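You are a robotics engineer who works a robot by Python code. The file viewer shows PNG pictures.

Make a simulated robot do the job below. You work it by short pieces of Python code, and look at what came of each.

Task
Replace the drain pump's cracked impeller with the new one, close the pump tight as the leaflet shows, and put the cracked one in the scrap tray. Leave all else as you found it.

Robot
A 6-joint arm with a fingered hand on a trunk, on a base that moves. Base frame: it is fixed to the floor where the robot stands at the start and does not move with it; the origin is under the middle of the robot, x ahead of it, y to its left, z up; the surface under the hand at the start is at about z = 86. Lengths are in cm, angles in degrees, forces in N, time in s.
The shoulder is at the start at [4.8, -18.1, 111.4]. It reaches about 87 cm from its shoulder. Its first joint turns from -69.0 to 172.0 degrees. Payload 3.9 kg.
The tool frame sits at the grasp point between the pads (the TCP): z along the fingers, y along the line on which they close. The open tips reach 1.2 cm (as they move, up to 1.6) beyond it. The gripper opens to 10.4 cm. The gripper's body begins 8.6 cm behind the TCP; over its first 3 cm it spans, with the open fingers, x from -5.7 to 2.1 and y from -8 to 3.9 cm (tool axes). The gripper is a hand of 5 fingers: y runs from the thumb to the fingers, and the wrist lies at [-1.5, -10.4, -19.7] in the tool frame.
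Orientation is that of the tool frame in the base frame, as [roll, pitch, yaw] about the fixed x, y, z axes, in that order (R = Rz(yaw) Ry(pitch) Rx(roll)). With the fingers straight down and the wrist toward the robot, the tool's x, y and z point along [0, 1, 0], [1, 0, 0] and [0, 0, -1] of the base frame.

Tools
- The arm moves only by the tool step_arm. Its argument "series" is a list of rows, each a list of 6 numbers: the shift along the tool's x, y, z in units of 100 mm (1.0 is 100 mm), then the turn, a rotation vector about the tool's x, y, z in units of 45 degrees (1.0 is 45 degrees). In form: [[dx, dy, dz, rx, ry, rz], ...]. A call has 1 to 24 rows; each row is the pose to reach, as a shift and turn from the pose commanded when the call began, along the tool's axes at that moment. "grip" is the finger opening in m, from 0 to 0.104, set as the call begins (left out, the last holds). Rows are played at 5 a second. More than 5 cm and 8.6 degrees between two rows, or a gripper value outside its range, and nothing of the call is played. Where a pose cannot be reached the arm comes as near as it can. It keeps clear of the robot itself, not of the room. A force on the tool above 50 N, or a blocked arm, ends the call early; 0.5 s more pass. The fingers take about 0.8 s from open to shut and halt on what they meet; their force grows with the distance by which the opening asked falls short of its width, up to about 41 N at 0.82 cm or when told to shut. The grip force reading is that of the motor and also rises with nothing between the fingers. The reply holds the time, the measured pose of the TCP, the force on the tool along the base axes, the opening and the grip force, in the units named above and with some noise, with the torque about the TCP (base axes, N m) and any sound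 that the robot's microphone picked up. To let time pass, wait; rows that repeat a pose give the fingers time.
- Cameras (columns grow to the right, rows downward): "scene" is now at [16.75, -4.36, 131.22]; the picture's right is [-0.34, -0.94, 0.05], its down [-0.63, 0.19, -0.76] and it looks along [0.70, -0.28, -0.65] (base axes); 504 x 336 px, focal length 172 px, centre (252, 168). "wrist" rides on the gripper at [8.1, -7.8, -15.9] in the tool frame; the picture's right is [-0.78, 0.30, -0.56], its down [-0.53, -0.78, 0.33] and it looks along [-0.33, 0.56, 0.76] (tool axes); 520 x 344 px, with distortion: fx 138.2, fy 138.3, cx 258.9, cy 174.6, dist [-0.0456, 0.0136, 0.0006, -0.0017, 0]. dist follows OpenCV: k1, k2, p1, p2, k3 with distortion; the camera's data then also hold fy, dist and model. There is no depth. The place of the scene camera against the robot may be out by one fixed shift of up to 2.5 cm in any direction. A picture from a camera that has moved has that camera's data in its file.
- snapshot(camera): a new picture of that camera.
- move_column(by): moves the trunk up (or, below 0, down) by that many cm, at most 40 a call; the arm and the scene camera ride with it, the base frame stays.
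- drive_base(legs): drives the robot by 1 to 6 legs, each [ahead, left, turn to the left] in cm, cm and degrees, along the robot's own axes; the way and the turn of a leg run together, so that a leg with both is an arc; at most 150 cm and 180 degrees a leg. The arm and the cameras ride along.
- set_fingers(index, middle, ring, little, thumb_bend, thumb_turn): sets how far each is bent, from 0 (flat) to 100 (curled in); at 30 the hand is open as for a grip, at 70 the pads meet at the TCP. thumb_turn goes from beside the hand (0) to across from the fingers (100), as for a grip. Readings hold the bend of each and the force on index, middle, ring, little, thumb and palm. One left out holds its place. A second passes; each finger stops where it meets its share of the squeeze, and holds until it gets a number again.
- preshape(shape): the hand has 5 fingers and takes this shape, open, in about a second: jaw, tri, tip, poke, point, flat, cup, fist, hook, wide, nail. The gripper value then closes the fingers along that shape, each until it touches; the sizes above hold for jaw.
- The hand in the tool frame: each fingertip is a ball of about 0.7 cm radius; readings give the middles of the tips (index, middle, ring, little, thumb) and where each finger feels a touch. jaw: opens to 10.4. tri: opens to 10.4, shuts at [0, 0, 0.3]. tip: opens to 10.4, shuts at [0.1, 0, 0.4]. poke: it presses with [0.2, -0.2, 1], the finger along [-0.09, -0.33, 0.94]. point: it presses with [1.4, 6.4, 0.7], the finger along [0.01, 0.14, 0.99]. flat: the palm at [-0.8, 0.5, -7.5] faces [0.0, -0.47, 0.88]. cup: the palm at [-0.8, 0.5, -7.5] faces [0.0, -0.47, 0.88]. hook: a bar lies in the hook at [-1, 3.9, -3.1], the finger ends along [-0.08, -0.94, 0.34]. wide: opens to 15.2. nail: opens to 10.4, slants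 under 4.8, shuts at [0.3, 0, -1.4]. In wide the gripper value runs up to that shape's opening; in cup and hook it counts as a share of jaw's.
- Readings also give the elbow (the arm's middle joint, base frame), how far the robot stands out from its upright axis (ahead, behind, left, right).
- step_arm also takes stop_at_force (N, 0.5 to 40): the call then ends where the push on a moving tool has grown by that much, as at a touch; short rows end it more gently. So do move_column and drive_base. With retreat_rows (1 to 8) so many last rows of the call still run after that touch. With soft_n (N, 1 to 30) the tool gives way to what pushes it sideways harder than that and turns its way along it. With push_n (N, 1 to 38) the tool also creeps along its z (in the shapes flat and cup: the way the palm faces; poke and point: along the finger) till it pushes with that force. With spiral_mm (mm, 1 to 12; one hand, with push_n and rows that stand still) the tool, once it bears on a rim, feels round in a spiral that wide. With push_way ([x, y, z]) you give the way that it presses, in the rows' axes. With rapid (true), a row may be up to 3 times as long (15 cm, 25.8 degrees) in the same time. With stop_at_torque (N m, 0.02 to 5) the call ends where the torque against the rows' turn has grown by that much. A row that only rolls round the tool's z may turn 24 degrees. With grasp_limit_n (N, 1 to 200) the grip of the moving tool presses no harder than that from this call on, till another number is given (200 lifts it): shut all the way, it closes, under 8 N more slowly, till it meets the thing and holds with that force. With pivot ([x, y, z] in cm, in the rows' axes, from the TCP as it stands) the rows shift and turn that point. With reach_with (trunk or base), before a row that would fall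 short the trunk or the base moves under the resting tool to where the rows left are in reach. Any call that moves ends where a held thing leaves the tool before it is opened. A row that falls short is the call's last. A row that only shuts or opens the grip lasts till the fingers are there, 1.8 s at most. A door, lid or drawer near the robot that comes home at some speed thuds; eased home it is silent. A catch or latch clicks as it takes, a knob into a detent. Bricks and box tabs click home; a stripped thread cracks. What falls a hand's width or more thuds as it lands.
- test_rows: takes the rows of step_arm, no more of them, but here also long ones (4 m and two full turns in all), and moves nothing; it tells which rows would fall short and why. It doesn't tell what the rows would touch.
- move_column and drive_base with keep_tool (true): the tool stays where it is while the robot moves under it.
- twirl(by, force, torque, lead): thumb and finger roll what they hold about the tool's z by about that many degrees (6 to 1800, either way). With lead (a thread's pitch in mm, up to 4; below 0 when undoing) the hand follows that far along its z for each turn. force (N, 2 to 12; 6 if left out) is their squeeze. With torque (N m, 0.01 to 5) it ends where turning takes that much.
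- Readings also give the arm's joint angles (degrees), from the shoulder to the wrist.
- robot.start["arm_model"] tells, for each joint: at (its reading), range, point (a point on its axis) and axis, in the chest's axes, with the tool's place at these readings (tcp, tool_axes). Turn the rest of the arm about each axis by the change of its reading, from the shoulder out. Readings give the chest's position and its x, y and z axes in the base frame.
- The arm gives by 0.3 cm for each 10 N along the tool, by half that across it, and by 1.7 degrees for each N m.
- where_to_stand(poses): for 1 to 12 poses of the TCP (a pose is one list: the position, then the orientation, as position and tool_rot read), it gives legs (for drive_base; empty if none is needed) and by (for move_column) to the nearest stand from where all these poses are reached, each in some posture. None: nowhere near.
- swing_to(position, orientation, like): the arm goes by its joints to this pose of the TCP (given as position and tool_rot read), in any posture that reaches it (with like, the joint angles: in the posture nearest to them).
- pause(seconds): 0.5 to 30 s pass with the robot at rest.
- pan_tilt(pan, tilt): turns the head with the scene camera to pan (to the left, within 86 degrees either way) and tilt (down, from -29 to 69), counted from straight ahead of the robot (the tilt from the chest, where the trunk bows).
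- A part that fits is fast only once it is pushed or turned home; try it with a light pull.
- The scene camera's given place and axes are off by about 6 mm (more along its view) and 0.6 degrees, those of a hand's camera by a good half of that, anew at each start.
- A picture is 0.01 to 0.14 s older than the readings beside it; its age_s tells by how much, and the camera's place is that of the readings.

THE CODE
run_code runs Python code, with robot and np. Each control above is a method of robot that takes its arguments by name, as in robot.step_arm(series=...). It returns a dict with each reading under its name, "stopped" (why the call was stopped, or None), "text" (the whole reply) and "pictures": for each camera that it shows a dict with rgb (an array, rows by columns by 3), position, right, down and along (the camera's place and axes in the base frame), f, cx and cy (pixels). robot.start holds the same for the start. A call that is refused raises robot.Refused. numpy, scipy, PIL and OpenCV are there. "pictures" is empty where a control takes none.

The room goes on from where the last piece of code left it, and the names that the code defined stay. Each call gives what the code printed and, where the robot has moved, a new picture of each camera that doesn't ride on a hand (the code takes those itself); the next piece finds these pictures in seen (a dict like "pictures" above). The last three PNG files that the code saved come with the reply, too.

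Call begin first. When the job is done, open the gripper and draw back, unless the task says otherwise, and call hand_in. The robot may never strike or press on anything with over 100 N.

Request:
begin()

```text
The code runs in /workdir/runs/start0.
time_s: 0.0
position: [47.5, -38.28, 105.9]
tool_rot: [-179.9, 0.0, 90.1]
wrist_force: [-0.2, -0.1, 0.3]
ft_torque: [-0.02, -0.02, 0.01]
opening: 10.36
grip_force: 0.1
shape: jaw
bend: [30.0, 30.0, 30.0, 30.0, 30.0, 97.0]
finger forces: [0.0, 0.1, 0.0, 0.0, 0.0, 0.1]
fingertips: [[0.56, 5.73, 0.32], [-1.05, 5.93, 0.4], [-2.82, 5.87, 0.03], [-4.3, 5.67, -1.9], [-0.01, -5.9, 0.19]]
joint angles: [52.6, 53.3, 0.0, 121.8, 61.2, -115.0, 27.7]
elbow: [21.03, -44.64, 99.3]
trunk travel left (down, up): [-22.4, 23.3]
robot x, y, heading: [0.23, -0.0, -0.2]
stands out: [55.1, 28.4, 28.4, 53.0]
chest position: [1.01, -0.49, 111.82]
chest axes: [[0.9896, 0.0005, -0.1439], [0.0, 1.0, 0.0036], [0.1439, -0.0035, 0.9896]]
head pan, tilt: [-19.8, 33.0]
at 0 s; pictures: scene
```

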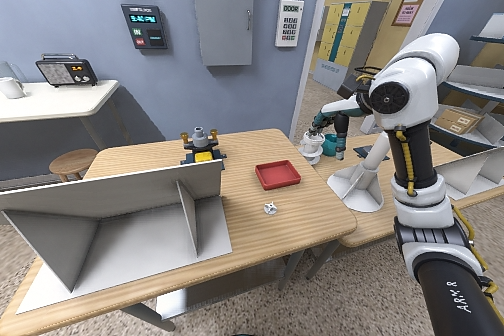

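```python
from PIL import Image
import cv2, json
print({k:v for k,v in robot.start.items() if k not in('pictures','text')})
def save(p,name,scale=2,crop=None):
    im=Image.fromarray(p['rgb'])
    if crop: im=im.crop(crop)
    im=im.resize((int(im.width*scale),int(im.height*scale)),Image.LANCZOS); im.save(name)
r=robot.snapshot(camera='scene'); s=r['pictures']['scene']; save(s,'s.png',3)
print({k:v for k,v in s.items() if k!='rgb'})
r=robot.snapshot(camera='wrist'); w=r['pictures']['wrist']; save(w,'w.png',3)
print({k:v for k,v in w.items() if k!='rgb'})
```

```text
{'stopped': None, 'time_s': 0.0, 'position': [47.5, -38.28, 105.9], 'tool_rot': [-179.9, 0.0, 90.1], 'wrist_force': [-0.2, -0.1, 0.3], 'ft_torque': [-0.02, -0.02, 0.01], 'opening': 10.36, 'grip_force': 0.1, 'shape': 'jaw', 'bend': [30.0, 30.0, 30.0, 30.0, 30.0, 97.0], 'finger forces': [0.0, 0.1, 0.0, 0.0, 0.0, 0.1], 'fingertips': [[0.56, 5.73, 0.32], [-1.05, 5.93, 0.4], [-2.82, 5.87, 0.03], [-4.3, 5.67, -1.9], [-0.01, -5.9, 0.19]], 'joint angles': [52.6, 53.3, 0.0, 121.8, 61.2, -115.0, 27.7], 'elbow': [21.03, -44.64, 99.3], 'trunk travel left (down, up)': [-22.4, 23.3], 'robot x, y, heading': [0.23, -0.0, -0.2], 'stands out': [55.1, 28.4, 28.4, 53.0], 'chest position': [1.01, -0.49, 111.82], 'chest axes': [[0.9896, 0.0005, -0.1439], [0.0, 1.0, 0.0036], [0.1439, -0.0035, 0.9896]], 'head pan, tilt': [-19.8, 33.0], 'arm_model': {'at': [52.64, 53.34, 0.0, 121.85, 61.22, -115.04, 27.69], 'range': [[-66.0, 170.0], [-23.0, 147.0], [0.0, 0.0], [2.0, 144.0], [-164.0, 164.0], [-115.0, 115.0], [-172.0, 172.0]], 'point': [[3.79, -10.76, 0.13], [3.79, -17.73, 0.15], [8.5, -25.71, -3.41], [21.31, -44.32, -9.34], [26.03, -42.22, -0.61], [33.48, -38.9, 19.3], [37.39, -38.92, 15.43]], 'axis': [[-0.0005, -1.0, 0.0035], [-0.6055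, -0.0025, -0.7958], [0.0, 0.0, 0.0], [-0.6387, -0.5951, 0.4878], [0.2638, 0.4262, 0.8653], [0.326, -0.8837, 0.3358], [0.7108, -0.0051, -0.7034]], 'slides': [False, False, False, False, False, False, False], 'tcp': [46.66, -37.52, 1.28], 'tool_axes': [[0.0009, 1.0, -0.0063], [0.9895, 0.0, 0.1444], [0.1443, -0.0063, -0.9895]]}}
{'position': array([ 16.75,  -4.36, 131.22]), 'right': array([-0.3351, -0.9411,  0.0454]), 'down': array([-0.6283,  0.1873, -0.755 ]), 'along': array([ 0.7021, -0.2816, -0.6541]), 'f': 172.2, 'cx': 252.0, 'cy': 168.0, 'age_s': 0.014}
{'position': array([ 39.7 , -30.18, 121.8 ]), 'right': array([ 0.2958, -0.7768,  0.5561]), 'down': array([-0.7766, -0.5345, -0.3335]), 'along': array([ 0.5562, -0.3332, -0.7613]), 'f': 138.2, 'cx': 258.9, 'cy': 174.6, 'fy': 138.3, 'dist': array([-0.0456,  0.0136,  0.0006, -0.0017,  0.    ]), 'model': 'radial', 'age_s': 0.022}
at 0 s; pictures: s.png, w.png
```

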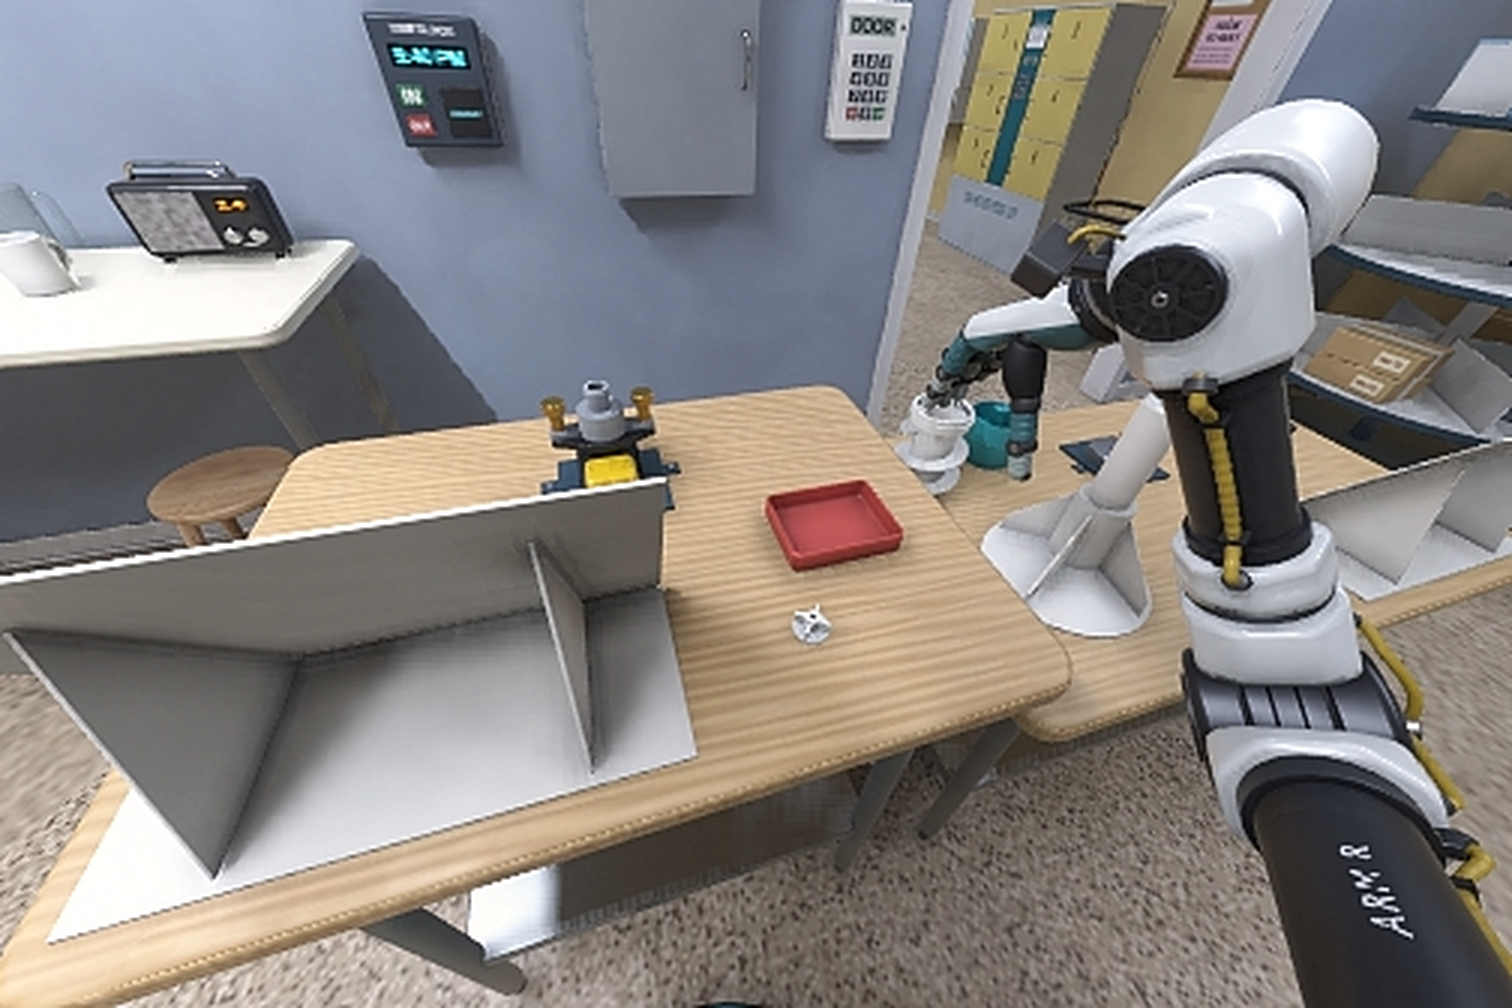

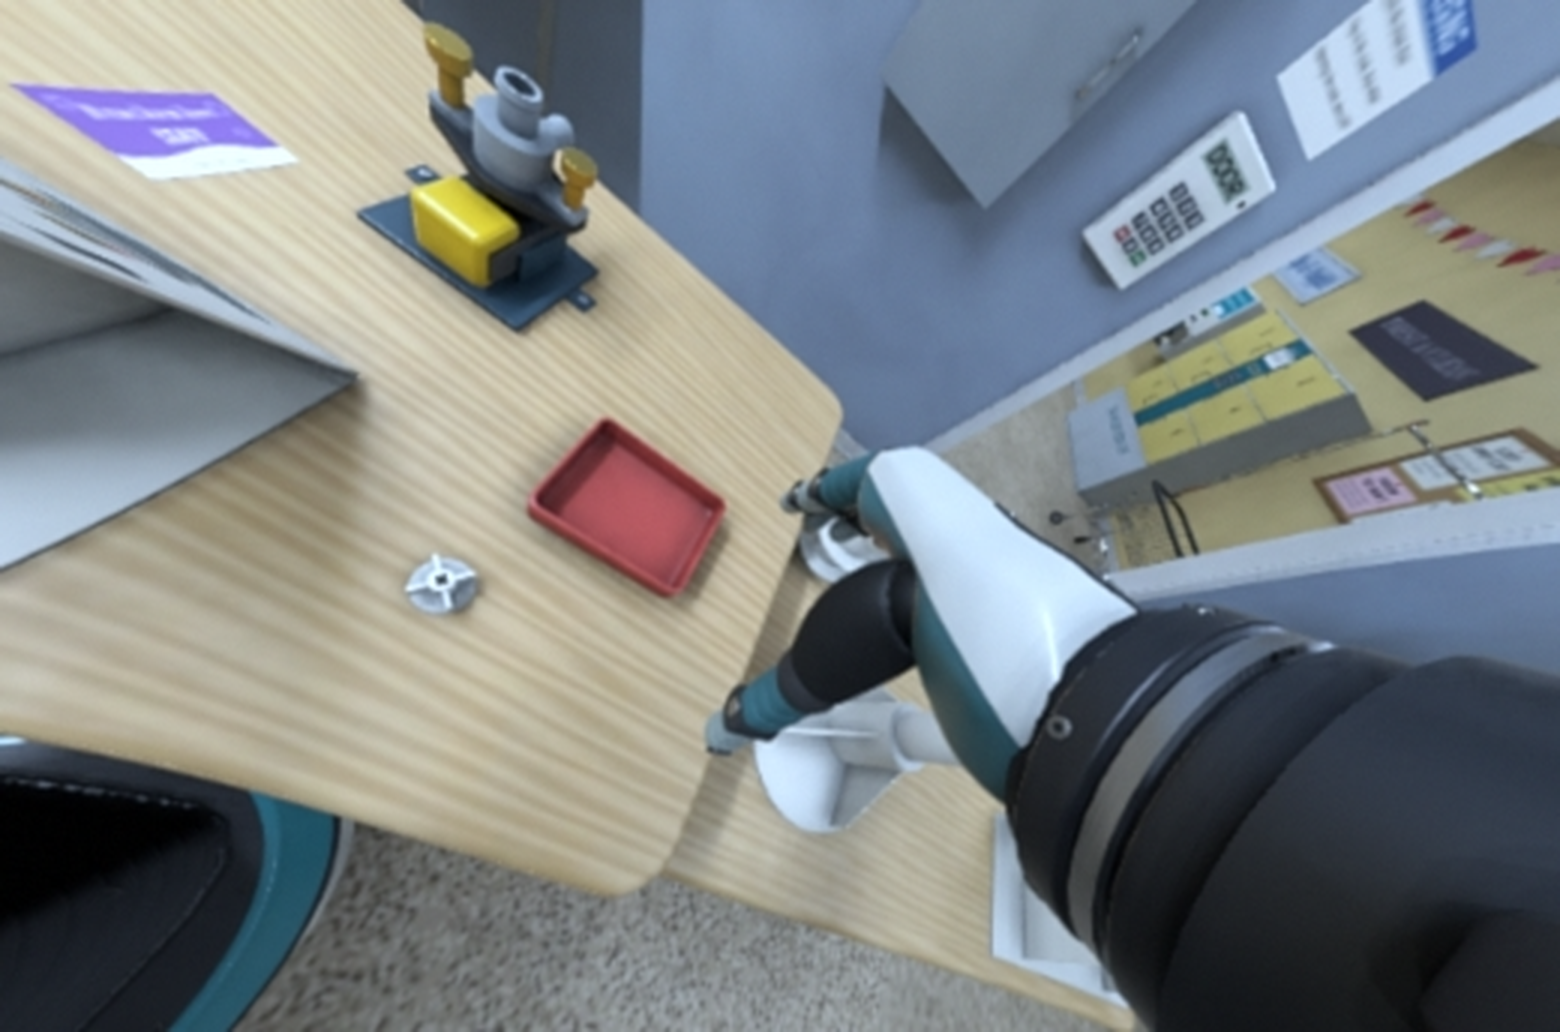

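```python
from scipy.spatial.transform import Rotation as Rot
np.set_printoptions(precision=2,suppress=True)
def ray(p,u,v):
    if 'dist' in p:
        K=np.array([[p['f'],0,p['cx']],[0,p['fy'],p['cy']],[0,0,1]])
        x,y=cv2.undistortPointsIter(np.array([[[u,v]]],float),K,np.array(p['dist']),None,None,(3,100,1e-9))[0,0]
    else:
        x=(u-p['cx'])/p['f']; y=(v-p['cy'])/p['f']
    d=np.array(p['right'])*x+np.array(p['down'])*y+np.array(p['along'])
    return np.array(p['position'],float),d/np.linalg.norm(d)
def onz(p,u,v,z=86):
    o,d=ray(p,u,v); return o+d*(z-o[2])/d[2]
def proj(p,P):
    q=np.array(P,float)-p['position']; c=np.array([q@p['right'],q@p['down'],q@p['along']])
    x,y=c[0]/c[2],c[1]/c[2]
    if 'dist' in p:
        k1,k2,p1,p2,k3=p['dist']; r2=x*x+y*y; f=1+k1*r2+k2*r2*r2
        x,y=x*f+2*p1*x*y+p2*(r2+2*x*x), y*f+p1*(r2+2*y*y)+2*p2*x*y
        return np.array([p['cx']+p['f']*x,p['cy']+p['fy']*y])
    return np.array([p['cx']+p['f']*x,p['cy']+p['f']*y])
def tri(obs):
    A=np.zeros((3,3));b=np.zeros(3);rs=[]
    for p,u,v in obs:
        o,d=ray(p,u,v);M=np.eye(3)-np.outer(d,d);A+=M;b+=M@o;rs.append((o,d))
    X=np.linalg.solve(A,b)
    return X,np.array([np.linalg.norm(np.cross(X-o,d)) for o,d in rs])
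s0,w0=s,w
for n,a,b in [('imp',(811,624),(441,583)),('knobL',(553,402),(449,45)),('knobR',(642,392),(578,163)),('spout',(596,385),(518,85)),('standcorner',(665,588),(357,376)),('tray near left',(793,556),(529,505)),('tray far right',(864,480),(725,506))]:
    print(n,tri([(s0,a[0]/3,a[1]/3),(w0,b[0]/3,b[1]/3)]),onz(s0,a[0]/3,a[1]/3),onz(w0,b[0]/3,b[1]/3))
for a in [(50,940),(695,755),(665,588),(1070,690),(835,388),(300,450),(0,990),(215,875),(593,770),(300,657),(585,602)]:
    print(a,onz(s0,a[0]/3,a[1]/3))
for b in [(15,85),(215,92),(297,160),(155,180),(360,213),(518,328),(598,270)]:
    print(b,onz(w0,b[0]/3,b[1]/3))
```

```text
imp (array([ 45.6 , -23.36,  85.18]), array([0.22, 0.22])) [ 45.29 -22.91  86.  ] [ 45.3  -23.65  86.  ]
knobL (array([78.33, -1.12, 97.06]), array([0.48, 0.48])) [99.59  0.07 86.  ] [94.33 11.06 86.  ]
knobR (array([ 77.53, -12.11,  97.3 ]), array([0.51, 0.51])) [ 99.18 -14.71  86.  ] [93.64 -4.35 86.  ]
spout (array([77.91, -6.58, 98.82]), array([0.54, 0.54])) [103.72  -7.4   86.  ] [97.64  5.73 86.  ]
standcorner (array([56.09, -9.45, 84.37]), array([0., 0.])) [54.72 -9.28 86.  ] [ 55.38 -10.36  86.  ]
tray near left (array([ 53.47, -24.64,  87.08]), array([0.59, 0.59])) [ 55.  -24.9  86. ] [ 53.37 -24.85  86.  ]
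tray far right (array([ 62.75, -38.72,  88.37]), array([0.43, 0.43])) [ 65.81 -40.49  86.  ] [ 63.94 -39.54  86.  ]
(50, 940) [37.79 34.49 86.  ]
(695, 755) [35.98 -7.86 86.  ]
(665, 588) [54.72 -9.28 86.  ]
(1070, 690) [ 30.45 -43.93  86.  ]
(835, 388) [ 91.73 -48.63  86.  ]
(300, 450) [94.92 34.56 86.  ]
(0, 990) [35.76 35.84 86.  ]
(215, 875) [38.63 26.12 86.  ]
(593, 770) [37.47  0.42 86.  ]
(300, 657) [56.75 25.43 86.  ]
(585, 602) [55.37 -0.72 86.  ]
(15, 85) [60.87 10.02 86.  ]
(215, 92) [69.45  9.38 86.  ]
(297, 160) [68.7   4.18 86.  ]
(155, 180) [60.32  4.74 86.  ]
(360, 213) [67.98 -0.68 86.  ]
(518, 328) [ 67.56 -14.44  86.  ]
(598, 270) [ 80.66 -14.8   86.  ]
at 0 s; pictures: none, as the robot has not moved
```

```python
def show(r,keys=('stopped','time_s','position','tool_rot','wrist_force','ft_torque','opening','grip_force')):
    print({k:r.get(k) for k in keys})
r=robot.move_column(by=20); print(r['text'])
r=robot.pan_tilt(pan=5,tilt=40)
s1=robot.snapshot(camera='scene')['pictures']['scene']; save(s1,'s.png',3)
w1=robot.snapshot(camera='wrist')['pictures']['wrist']; save(w1,'w.png',3)
```

```text
time_s: 2.9
position: [44.94, -38.41, 130.96]
tool_rot: [173.7, 0.1, 90.3]
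wrist_force: [0.4, -0.5, 0.3]
ft_torque: [0.02, -0.03, -0.02]
opening: 10.36
grip_force: 0.0
shape: jaw
bend: [30.0, 30.0, 30.0, 30.0, 30.0, 97.0]
finger forces: [0.0, 0.0, 0.1, 0.1, 0.0, 0.0]
fingertips: [[0.56, 5.73, 0.32], [-1.05, 5.93, 0.4], [-2.82, 5.87, 0.03], [-4.3, 5.67, -1.9], [-0.01, -5.9, 0.19]]
joint angles: [51.2, 50.8, 0.0, 120.4, 58.4, -115.5, 25.5]
elbow: [19.31, -43.61, 121.17]
trunk travel left (down, up): [-42.4, 3.3]
robot x, y, heading: [0.23, -0.0, -0.2]
stands out: [52.3, 28.4, 28.4, 52.1]
chest position: [-2.79, -0.42, 132.17]
chest axes: [[1.0, 0.0, -0.0044], [0.0, 1.0, 0.0037], [0.0044, -0.0037, 1.0]]
head pan, tilt: [-19.8, 33.0]
the hand was carried 2.5 cm aside
at 4 s; pictures: scene, s.png, w.png
```

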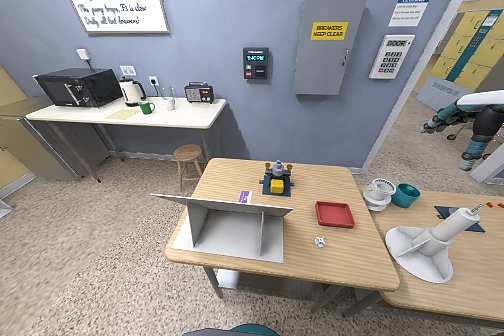

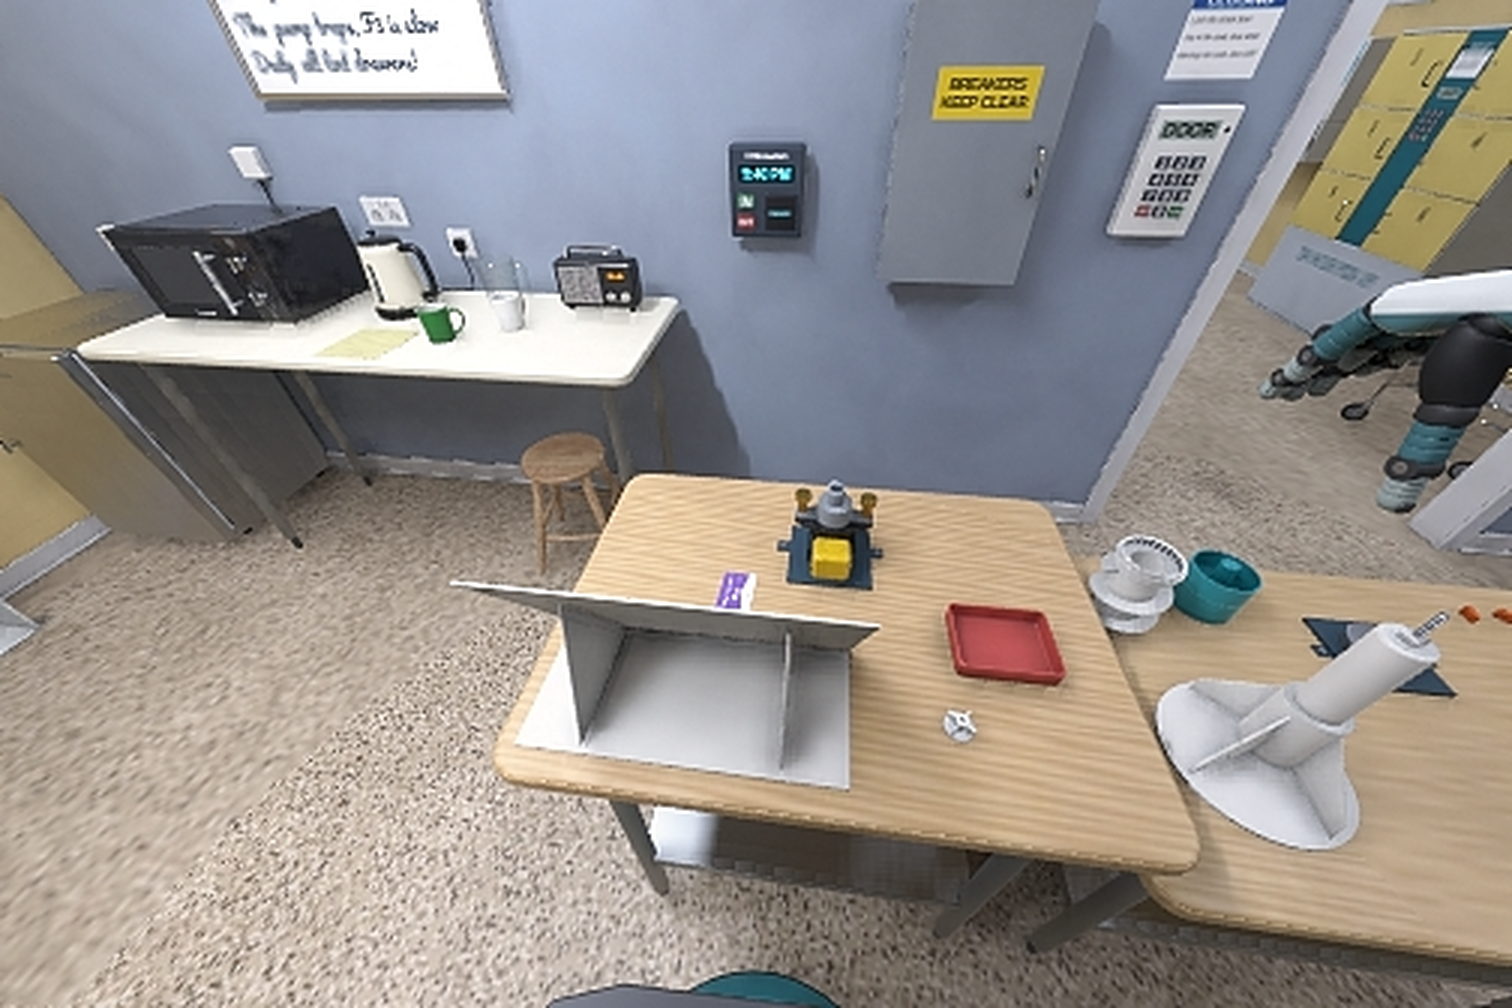

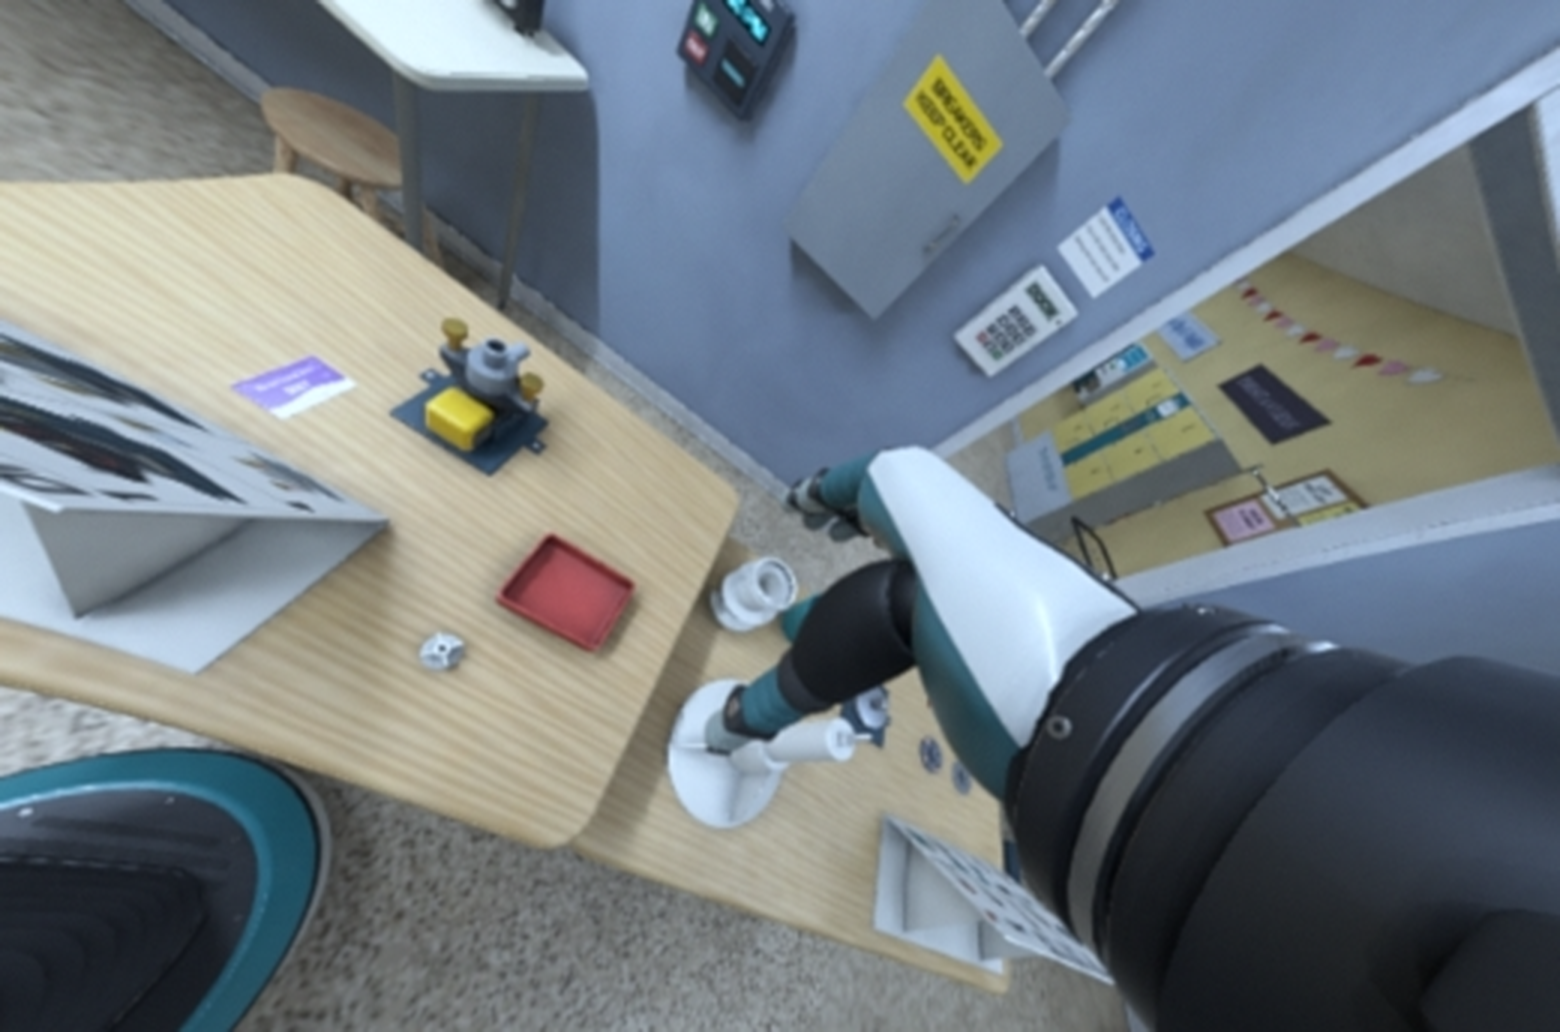

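```python
print({k:v for k,v in s1.items() if k!='rgb'})
for a in [(1085,525),(665,470),(385,475),(297,545),(665,893),(540,568)]:
    print(a,onz(s1,a[0]/3,a[1]/3,0))
print('top right',tri([(s0,665/3,480/3),(s1,878/3,627/3)]), tri([(s0,665/3,480/3),(s1,878/3,627/3),(w1,52/3,505/3)]))
for n,a,b,c,d in [('imp',(811,624),(441,583),(959,724),(441,651)),('knobL',(553,402),(449,45),(803,495),(455,328)),('knobR',(642,392),(578,163),(869,500),(532,383)),('spout',(596,385),(518,85),(837,486),(495,347))]:
    print(n,tri([(s0,a[0]/3,a[1]/3),(s1,c[0]/3,c[1]/3)]),tri([(w0,b[0]/3,b[1]/3),(w1,d[0]/3,d[1]/3)]))
for z in (105,108,111): print(z,onz(s1,452/3,583/3,z),onz(s1,878/3,627/3,z))
```

```text
{'position': array([ 10.1 ,   0.39, 152.16]), 'right': array([ 0.09, -1.  , -0.  ]), 'down': array([-0.64, -0.05, -0.76]), 'along': array([ 0.76,  0.07, -0.65]), 'f': 172.2, 'cx': 252.0, 'cy': 168.0, 'age_s': 0.019}
(1085, 525) [ 186.35 -126.82    0.  ]
(665, 470) [211.03  63.42   0.  ]
(385, 475) [195.94 199.41   0.  ]
(297, 545) [146.79 205.53   0.  ]
(665, 893) [42.4  25.82  0.  ]
(540, 568) [142.56  98.72   0.  ]
top right (array([ 39.55,  -8.01, 113.14]), array([0.06, 0.06])) (array([ 41.  ,  -8.55, 111.38]), array([0.57, 0.11, 0.55]))
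imp (array([ 46.19, -23.59,  84.52]), array([0.08, 0.08])) (array([ 44.44, -24.55,  90.86]), array([0.1, 0.1]))
knobL (array([74.41, -1.35, 99.77]), array([0.07, 0.07])) (array([75.21, -3.47, 98.57]), array([0.08, 0.08]))
knobR (array([ 73.75, -11.64,  99.98]), array([0.13, 0.13])) (array([ 74.58, -13.68,  98.72]), array([0.18, 0.18]))
spout (array([ 76.67,  -6.65, 100.13]), array([0.21, 0.21])) (array([ 75.02,  -8.42, 100.03]), array([0.11, 0.11]))
105 [ 47.93  40.43 105.  ] [ 45.72  -9.84 105.  ]
108 [ 45.52  37.88 108.  ] [ 43.45  -9.19 108.  ]
111 [ 43.12  35.33 111.  ] [ 41.19  -8.54 111.  ]
at 4 s; pictures: none, as the robot has not moved
```

```python
from scipy.optimize import least_squares
AM=robot.start['arm_model']
AT=np.array(AM['at']);PT=np.array(AM['point']);AX=np.array(AM['axis']);RNG=np.array(AM['range'])
R0=np.array(AM['tool_axes']).T;P0=np.array(AM['tcp'])
def RR(e): return Rot.from_euler('xyz',e,degrees=True).as_matrix()
def EE(R): return Rot.from_matrix(R).as_euler('xyz',degrees=True)
def fk(q,chest):
    cp,cR=chest
    R=np.eye(3);t=np.zeros(3);pts=[]
    for i in range(7):
        pts.append(cp+cR@(R@PT[i]+t))
        if i==2: continue
        Ri=Rot.from_rotvec(AX[i]/np.linalg.norm(AX[i])*np.radians(q[i]-AT[i])).as_matrix()
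        t=R@(PT[i]-Ri@PT[i])+t; R=R@Ri
    return cp+cR@(R@P0+t),cR@R@R0,np.array(pts)
def chest_of(r): return np.array(r['chest position']),np.array(r['chest axes']).T
def state():
    return robot.pause(seconds=0.5)
r=state(); ch=chest_of(r)
p,R,pts=fk(r['joint angles'],ch); print(p,EE(R),r['position'],r['tool_rot']);print(pts)
IDX=[0,1,3,4,5,6]
def ik(p,R,chest,q0):
    q0=np.array(q0,float)
    def f(x):
        q=q0.copy();q[IDX]=x;pp,RRr,_=fk(q,chest)
        return np.r_[pp-p,Rot.from_matrix(RRr@R.T).as_rotvec()*30]
    x0=np.clip(q0[IDX],RNG[IDX,0]+.01,RNG[IDX,1]-.01)
    s=least_squares(f,x0,bounds=(RNG[IDX,0],RNG[IDX,1]))
    q=q0.copy();q[IDX]=s.x
    return q,np.linalg.norm(s.fun)
Rw=RR(robot.start['tool_rot'])
CAMP=np.array([8.1,-7.8,-15.9]); CAMR=Rw.T@np.array([w0['right'],w0['down'],w0['along']]).T
print(CAMR, Rw.T@(w0['position']-robot.start['position']))
qn=r['joint angles']
for yaw in (150,180,210):
  for tilt in (0,20,40):
    R=Rot.from_euler('y',tilt,degrees=True).as_matrix()@RR([180,0,yaw])
    cam=np.array([68,8,122]); p=cam-R@CAMP
    q,e=ik(p,R,ch,qn)
    print(yaw,tilt,p,R@CAMR[:,2],q,round(e,2),fk(q,ch)[2][[3,5]].ravel())
```

```text
[ 44.76 -37.98 131.49] [173.49   0.25  90.22] [44.9, -38.43, 131.09] [173.6, 0.0, 90.3]
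[[  0.99 -11.16 132.23]
 [  0.99 -18.13 132.23]
 [  5.89 -25.82 128.29]
 [ 19.19 -43.75 121.44]
 [ 24.23 -41.95 130.06]
 [ 32.15 -39.45 149.91]
 [ 35.94 -39.45 145.92]]
[[-0.78 -0.53 -0.33]
 [ 0.29 -0.78  0.56]
 [-0.56  0.33  0.76]] [  8.11  -7.81 -15.89]
150 0 [ 78.91  10.7  106.1 ] [ 0.57  0.32 -0.76] [ 78.88 -19.95   0.    14.1   20.89 -55.53 -45.95] 10.37 [ 32.09  -6.86 129.08  62.74  -1.84 125.37]
150 20 [ 72.82  10.7  103.33] [ 0.27  0.32 -0.91] [ 77.62 -19.4    0.    14.85  24.32 -70.46 -37.3 ] 10.92 [ 32.12  -7.16 128.38  62.74  -2.28 124.04]
150 40 [ 66.14  10.7  102.8 ] [-0.05  0.32 -0.95] [ 76.37 -18.67   0.    16.01  30.09 -86.16 -27.57] 11.04 [ 32.16  -7.55 127.66  62.76  -2.77 122.74]
180 0 [ 76.1  15.8 106.1] [ 0.33  0.56 -0.76] [ 79.3  -22.17   0.    15.57  29.27 -67.98 -71.12] 13.05 [ 31.66  -5.66 129.4   62.12   0.97 125.95]
180 20 [ 70.17  15.8  104.29] [ 0.05  0.56 -0.83] [ 77.65 -21.24   0.    16.69  35.03 -81.26 -60.46] 13.65 [ 31.76  -6.16 128.47  62.2    0.31 124.22]
180 40 [ 63.98  15.8  104.61] [-0.23  0.56 -0.8 ] [ 75.79 -20.08   0.    18.21  43.57 -94.54 -47.56] 13.69 [ 31.85  -6.79 127.41  62.23  -0.34 122.3 ]
210 0 [ 71.11  18.8  106.1 ] [ 0.01  0.65 -0.76] [ 80.18 -23.     0.    15.54  34.16 -83.92 -94.97] 14.38 [ 31.52  -5.22 129.9   61.85   2.15 126.5 ]
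210 20 [ 65.49  18.8  105.99] [-0.25  0.65 -0.72] [ 78.43 -23.     0.    17.55  41.81 -96.45 -81.86] 15.04 [ 31.43  -5.22 128.97  61.65   2.66 125.11]
210 40 [ 60.17  18.8  107.82] [-0.48  0.65 -0.59] [  76.25  -22.02    0.     19.8    54.26 -107.82  -65.7 ] 15.27 [ 31.5   -5.74 127.76  61.57   2.61 123.14]
at 5 s; pictures: scene
```

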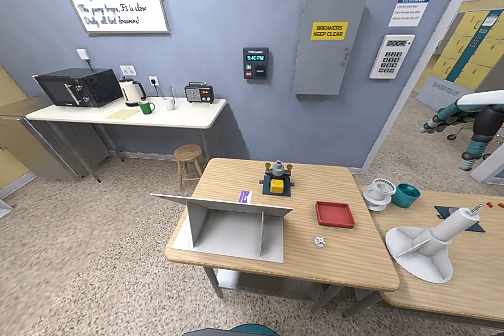

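```python
ims=[]
for pan,tilt in [(0,69),(70,35),(-70,35)]:
    robot.pan_tilt(pan=pan,tilt=tilt)
    p=robot.snapshot(camera='scene')['pictures']['scene']; ims.append(p); save(p,f'a{len(ims)}.png',2.5)
robot.pan_tilt(pan=-5,tilt=40)
print(onz(s1,625/3,385/3,90),onz(s1,625/3,385/3,86),onz(s1,565/3,455/3,46))
for a in [(495,775),(1200,870),(1050,503),(632,475)]: print(onz(s1,a[0]/3,a[1]/3,86))
```

```text
[127.3   44.37  90.  ] [134.84  47.2   86.  ] [156.29  82.13  46.  ]
[34.04 34.82 86.  ]
[ 31.02 -45.49  86.  ]
[ 92.82 -50.59  86.  ]
[95.15 34.4  86.  ]
at 12 s; pictures: scene, a1.png, a2.png, a3.png
```

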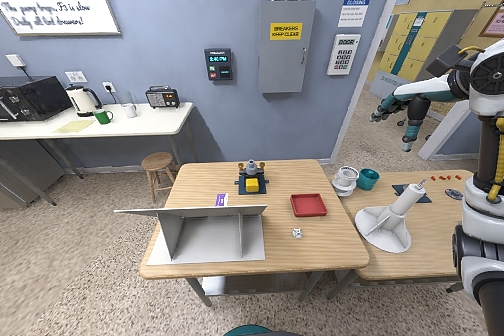

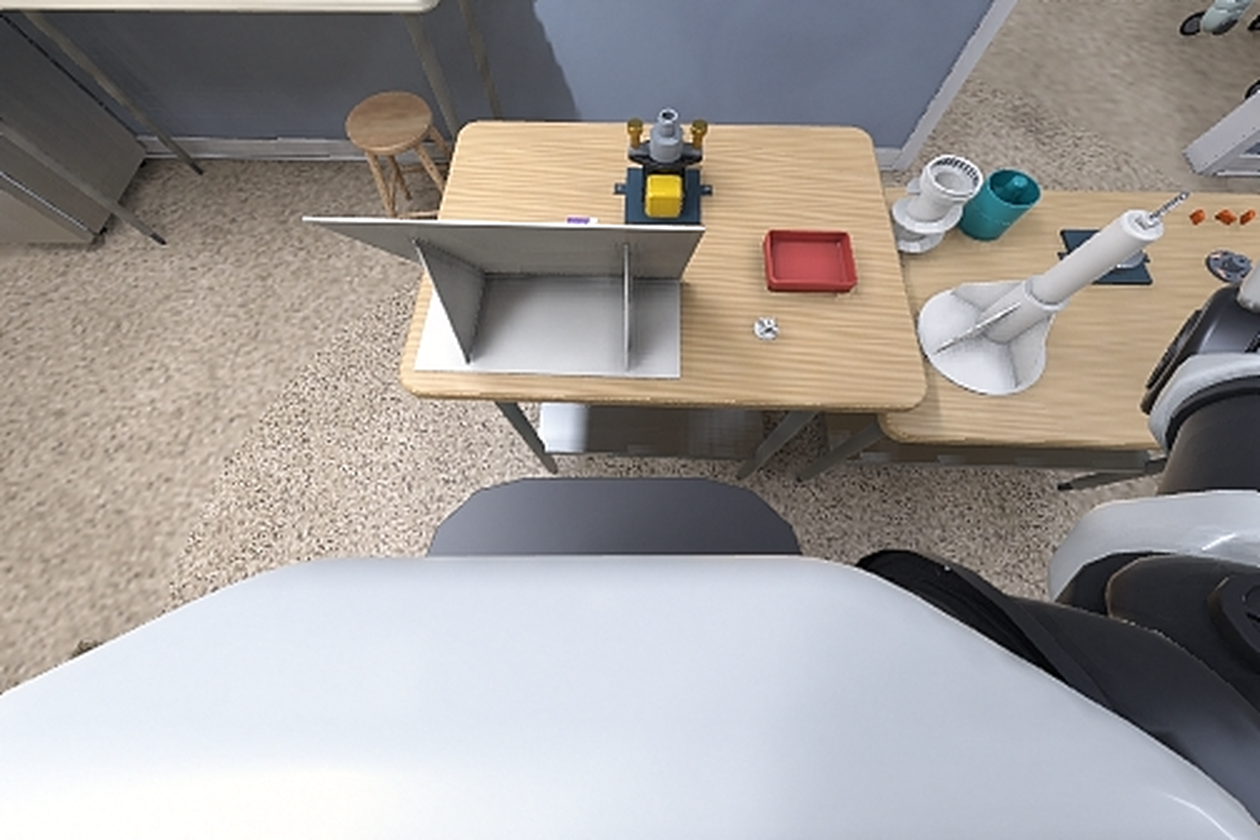

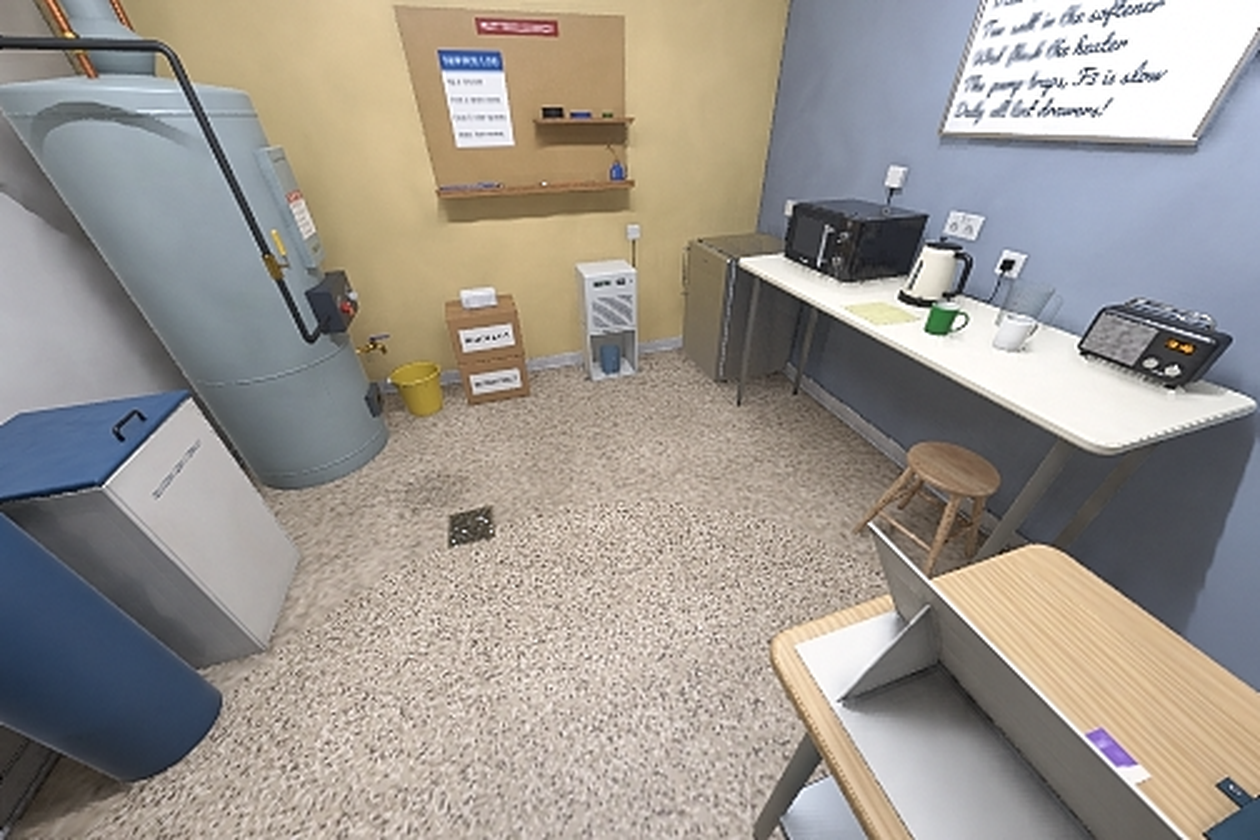

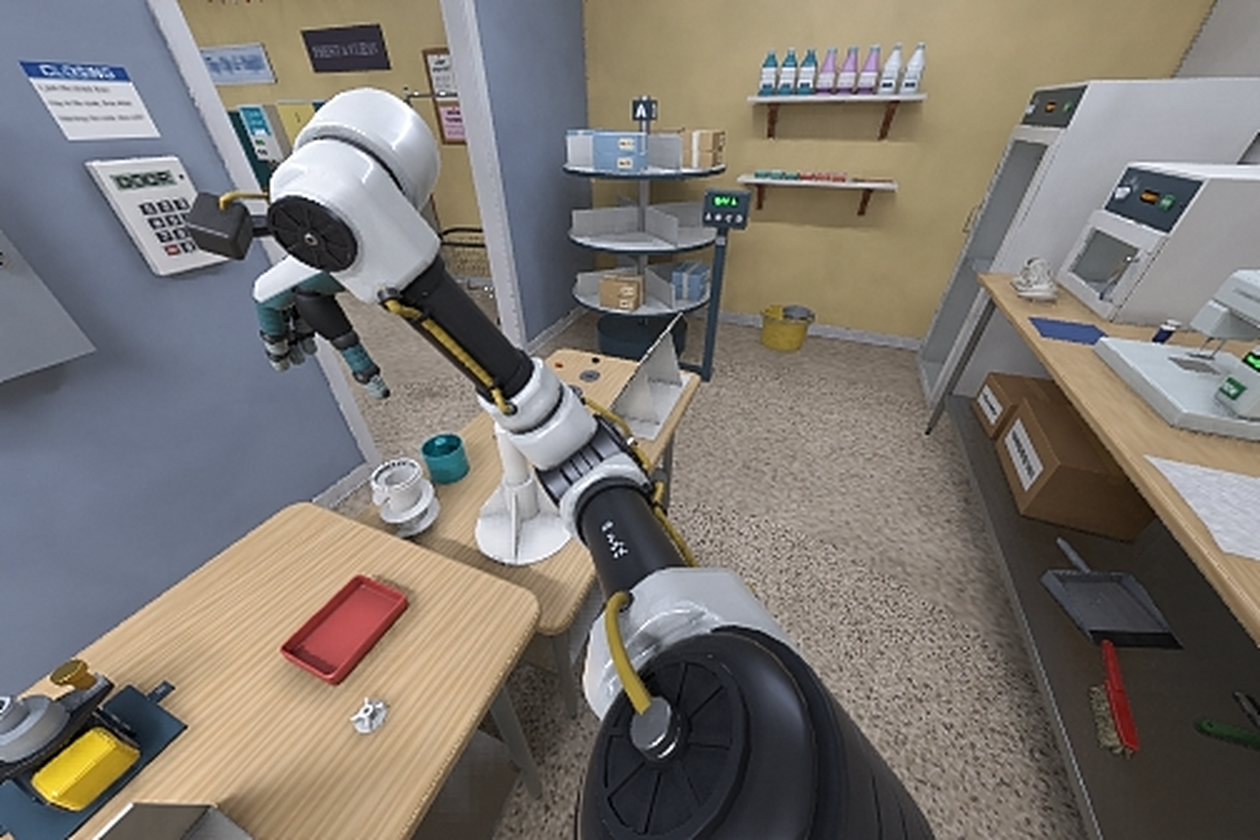

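```python
a1,a2,a3=ims
print('left foot',onz(a1,555/2.5,472/2.5,0),onz(s0,520/3,992/3,0),onz(s1,665/3,893/3,0))
print('right foot',onz(a1,742/2.5,478/2.5,0),onz(s0,840/3,868/3,0),onz(s1,940/3,935/3,0),onz(a3,535/2.5,795/2.5,0))
print('shelf left',tri([(s0,490/3,958/3),(s1,655/3,865/3)]),tri([(s0,490/3,958/3),(a1,545/2.5,452/2.5)]))
for z in (15,20,25,30): print(z,onz(a1,600/2.5,455/2.5,z),onz(s0,560/3,932/3,z),onz(s1,715/3,872/3,z))
print('base front', [onz(s1,760/3,971/3,z) for z in (20,30,40)], [onz(s0,730/3,1002/3,z) for z in (20,30,40)])
print('trunk front',[onz(a1,620/2.5,478/2.5,z) for z in (80,100,110)])
```

```text
left foot [42.85 26.33  0.  ] [41.49 26.39  0.  ] [42.4  25.82  0.  ]
right foot [ 40.63 -39.09   0.  ] [ 39.56 -38.05   0.  ] [ 39.98 -38.78   0.  ] [ 40.   -37.17   0.  ]
shelf left (array([42.29, 25.07, 23.67]), array([0.32, 0.32])) (array([42.53, 24.99, 24.83]), array([0.25, 0.25]))
15 [44.65  9.53 15.  ] [44.41 16.31 15.  ] [43.94 13.03 15.  ]
20 [43.19  9.15 20.  ] [43.22 15.42 20.  ] [42.71 12.57 20.  ]
25 [41.73  8.77 25.  ] [42.03 14.53 25.  ] [41.47 12.11 25.  ]
30 [40.27  8.39 30.  ] [40.84 13.64 30.  ] [40.24 11.65 30.  ]
base front [array([27.65,  1.66, 20.  ]), array([26.32,  1.56, 30.  ]), array([25.  ,  1.47, 40.  ])] [array([25.85, -8.67, 20.  ]), array([25.03, -8.29, 30.  ]), array([24.22, -7.9 , 40.  ])]
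trunk front [array([21.86,  1.31, 80.  ]), array([ 17.16,   0.76, 100.  ]), array([ 14.81,   0.49, 110.  ])]
at 12 s; pictures: none, as the robot has not moved
```

```python
r=robot.drive_base(legs=[[8,0,0]]); print(r['text'])
ch=chest_of(r); qn=r['joint angles']
def camview(p,R):
    C=R@CAMR
    d=dict(w0); d.pop('rgb'); d.update(position=p+R@CAMP,right=C[:,0],down=C[:,1],along=C[:,2]); return d
BOARD=np.array([[41,-8.5,111.5],[43,35,111.5],[57,34,86],[55.5,-9.5,86]])
for cam in ([62,2,122],[62,12,124]):
 for yaw in (180,210,240):
  for tilt in (0,20,40):
    R=Rot.from_euler('y',tilt,degrees=True).as_matrix()@RR([180,0,yaw])
    p=np.array(cam)-R@CAMP
    q,e=ik(p,R,ch,qn)
    print(cam,yaw,tilt,p,q.round(),round(e,1),fk(q,ch)[2][[3,5]].ravel().round(),np.array([proj(camview(p,R),b) for b in BOARD]).ravel().round())
```

```text
time_s: 14.0
position: [53.19, -38.5, 131.01]
tool_rot: [173.6, -0.1, 90.3]
wrist_force: [-0.1, -0.1, -0.1]
ft_torque: [0.01, -0.01, -0.02]
opening: 10.36
grip_force: 0.0
shape: jaw
bend: [30.0, 30.0, 30.0, 30.0, 30.0, 97.0]
finger forces: [0.0, 0.0, 0.1, 0.0, 0.0, 0.1]
fingertips: [[0.56, 5.73, 0.32], [-1.05, 5.93, 0.4], [-2.82, 5.87, 0.03], [-4.3, 5.67, -1.9], [-0.01, -5.9, 0.19]]
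joint angles: [51.5, 50.6, 0.0, 120.3, 58.3, -115.8, 25.4]
elbow: [27.7, -43.92, 121.47]
trunk travel left (down, up): [-42.4, 3.3]
robot x, y, heading: [8.09, 0.42, 0.0]
stands out: [52.5, 29.5, 28.4, 52.0]
chest position: [5.56, -0.57, 132.13]
chest axes: [[1.0, 0.0, -0.0056], [0.0001, 1.0, 0.0035], [0.0056, -0.0035, 1.0]]
head pan, tilt: [-4.9, 40.0]
[62, 2, 122] 180 0 [ 70.1   9.8 106.1] [ 79. -21.   0.  16.  31. -82. -71.] 0.5 [ 40.  -7. 129.  71.  -1. 126.] [7043.   48.  184.  -44.  213.  126.   49.  304.]
[62, 2, 122] 180 20 [ 64.17   9.8  104.29] [ 76. -20.   0.  17.  36. -95. -60.] 1.4 [ 40.  -7. 128.  71.  -1. 123.] [-1338861.   280845.      205.       33.      246.      149.      151.
      315.]
[62, 2, 122] 180 40 [ 57.98   9.8  104.61] [  73.  -19.    0.   19.   45. -107.  -48.] 1.4 [ 40.  -7. 126.  70.  -1. 119.] [-646.  596.  226.   75.  280.  162.  220.  339.]
[62, 2, 122] 210 0 [ 65.11  12.8  106.1 ] [ 81. -23.   0.  13.  35. -96. -93.] 2.3 [ 40.  -5. 130.  70.   2. 126.] [-27018408. -11515065.       283.        55.       253.       160.
        47.       252.]
[62, 2, 122] 210 20 [ 59.49  12.8  105.99] [  77.  -23.    0.   17.   43. -109.  -81.] 2.7 [ 40.  -5. 128.  70.   3. 123.] [-2274.  -207.   277.    94.   273.   190.    94.   324.]
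[62, 2, 122] 210 40 [ 54.17  12.8  107.82] [  78.  -23.    0.    9.   55. -115.  -70.] 2.9 [ 40.  -6. 129.  69.   3. 120.] [-183.  241.  281.  125.  301.  217.  124.  440.]
[62, 2, 122] 240 0 [ 59.3   12.91 106.1 ] [  82.  -23.    0.    9.   35. -110. -118.] 5.7 [ 40.  -5. 131.  70.   2. 125.] [-154. -229.  336.  125.  275.  203.   81.  205.]
[62, 2, 122] 240 20 [ 54.02  12.91 107.98] [  84.  -23.    0.    2.   46. -115. -109.] 5.9 [ 40.  -5. 132.  69.   3. 122.] [ 23.  56. 320. 154. 283. 243.  50. 299.]
[62, 2, 122] 240 40 [ 49.71  12.91 111.56] [  82.  -23.    0.    2.   61. -115.  -93.] 10.4 [ 40.  -5. 131.  68.   4. 119.] [  36.  151.  314.  182.  303.  291. -255.  733.]
[62, 12, 124] 180 0 [ 70.1  19.8 108.1] [ 84. -23.   0.  10.  38. -76. -70.] 6.1 [ 40.  -5. 132.  70.   2. 127.] [1313. -146.  130.  -30.  194.  150. -203.  543.]
[62, 12, 124] 180 20 [ 64.17  19.8  106.29] [ 80. -23.   0.  12.  42. -88. -58.] 6.0 [ 40.  -5. 130.  70.   3. 124.] [1075130. -527878.     174.      60.     234.     174.      89.     428.]
[62, 12, 124] 180 40 [ 57.98  19.8  106.61] [  76.  -23.    0.   14.   49. -100.  -45.] 5.5 [ 40.  -5. 128.  69.   3. 121.] [-96635.  74905.    207.    104.    273.    189.    188.    451.]
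[62, 12, 124] 210 0 [ 65.11  22.8  108.1 ] [ 83. -23.   0.  11.  44. -92. -93.] 10.0 [ 40.  -5. 131.  70.   3. 126.] [53028.  9222.   247.    56.   228.   173.  -274.   396.]
[62, 12, 124] 210 20 [ 59.49  22.8  107.99] [  79.  -23.    0.   14.   52. -103.  -79.] 9.5 [ 40.  -5. 129.  70.   3. 123.] [-98899381.   4737982.       247.       104.       251.       209.
      -167.       546.]
[62, 12, 124] 210 40 [ 54.17  22.8  109.82] [  76.  -23.    0.   17.   63. -113.  -62.] 8.7 [ 40.  -5. 127.  69.   4. 121.] [-44753.  13884.    255.    141.    283.    242.   -511.   1439.]
[62, 12, 124] 240 0 [ 59.3   22.91 108.1 ] [  83.  -23.    0.   11.   44. -108. -115.] 13.4 [ 40.  -5. 131.  70.   3. 126.] [-26200. -16786.    303.    117.    247.    206.    -59.    215.]
[62, 12, 124] 240 20 [ 54.02  22.91 109.98] [  83.  -23.    0.    7.   56. -115. -102.] 12.7 [ 40.  -5. 132.  69.   4. 124.] [-1860.  -521.   289.   153.   253.   253.  -311.   440.]
[62, 12, 124] 240 40 [ 49.71  22.91 113.56] [  84.  -23.    0.    2.   71. -115.  -88.] 13.0 [ 40.  -5. 132.  68.   5. 121.] [ -1156.    114.    284.    187.    271.    314. -13079.  11250.]
at 14 s; pictures: scene
```

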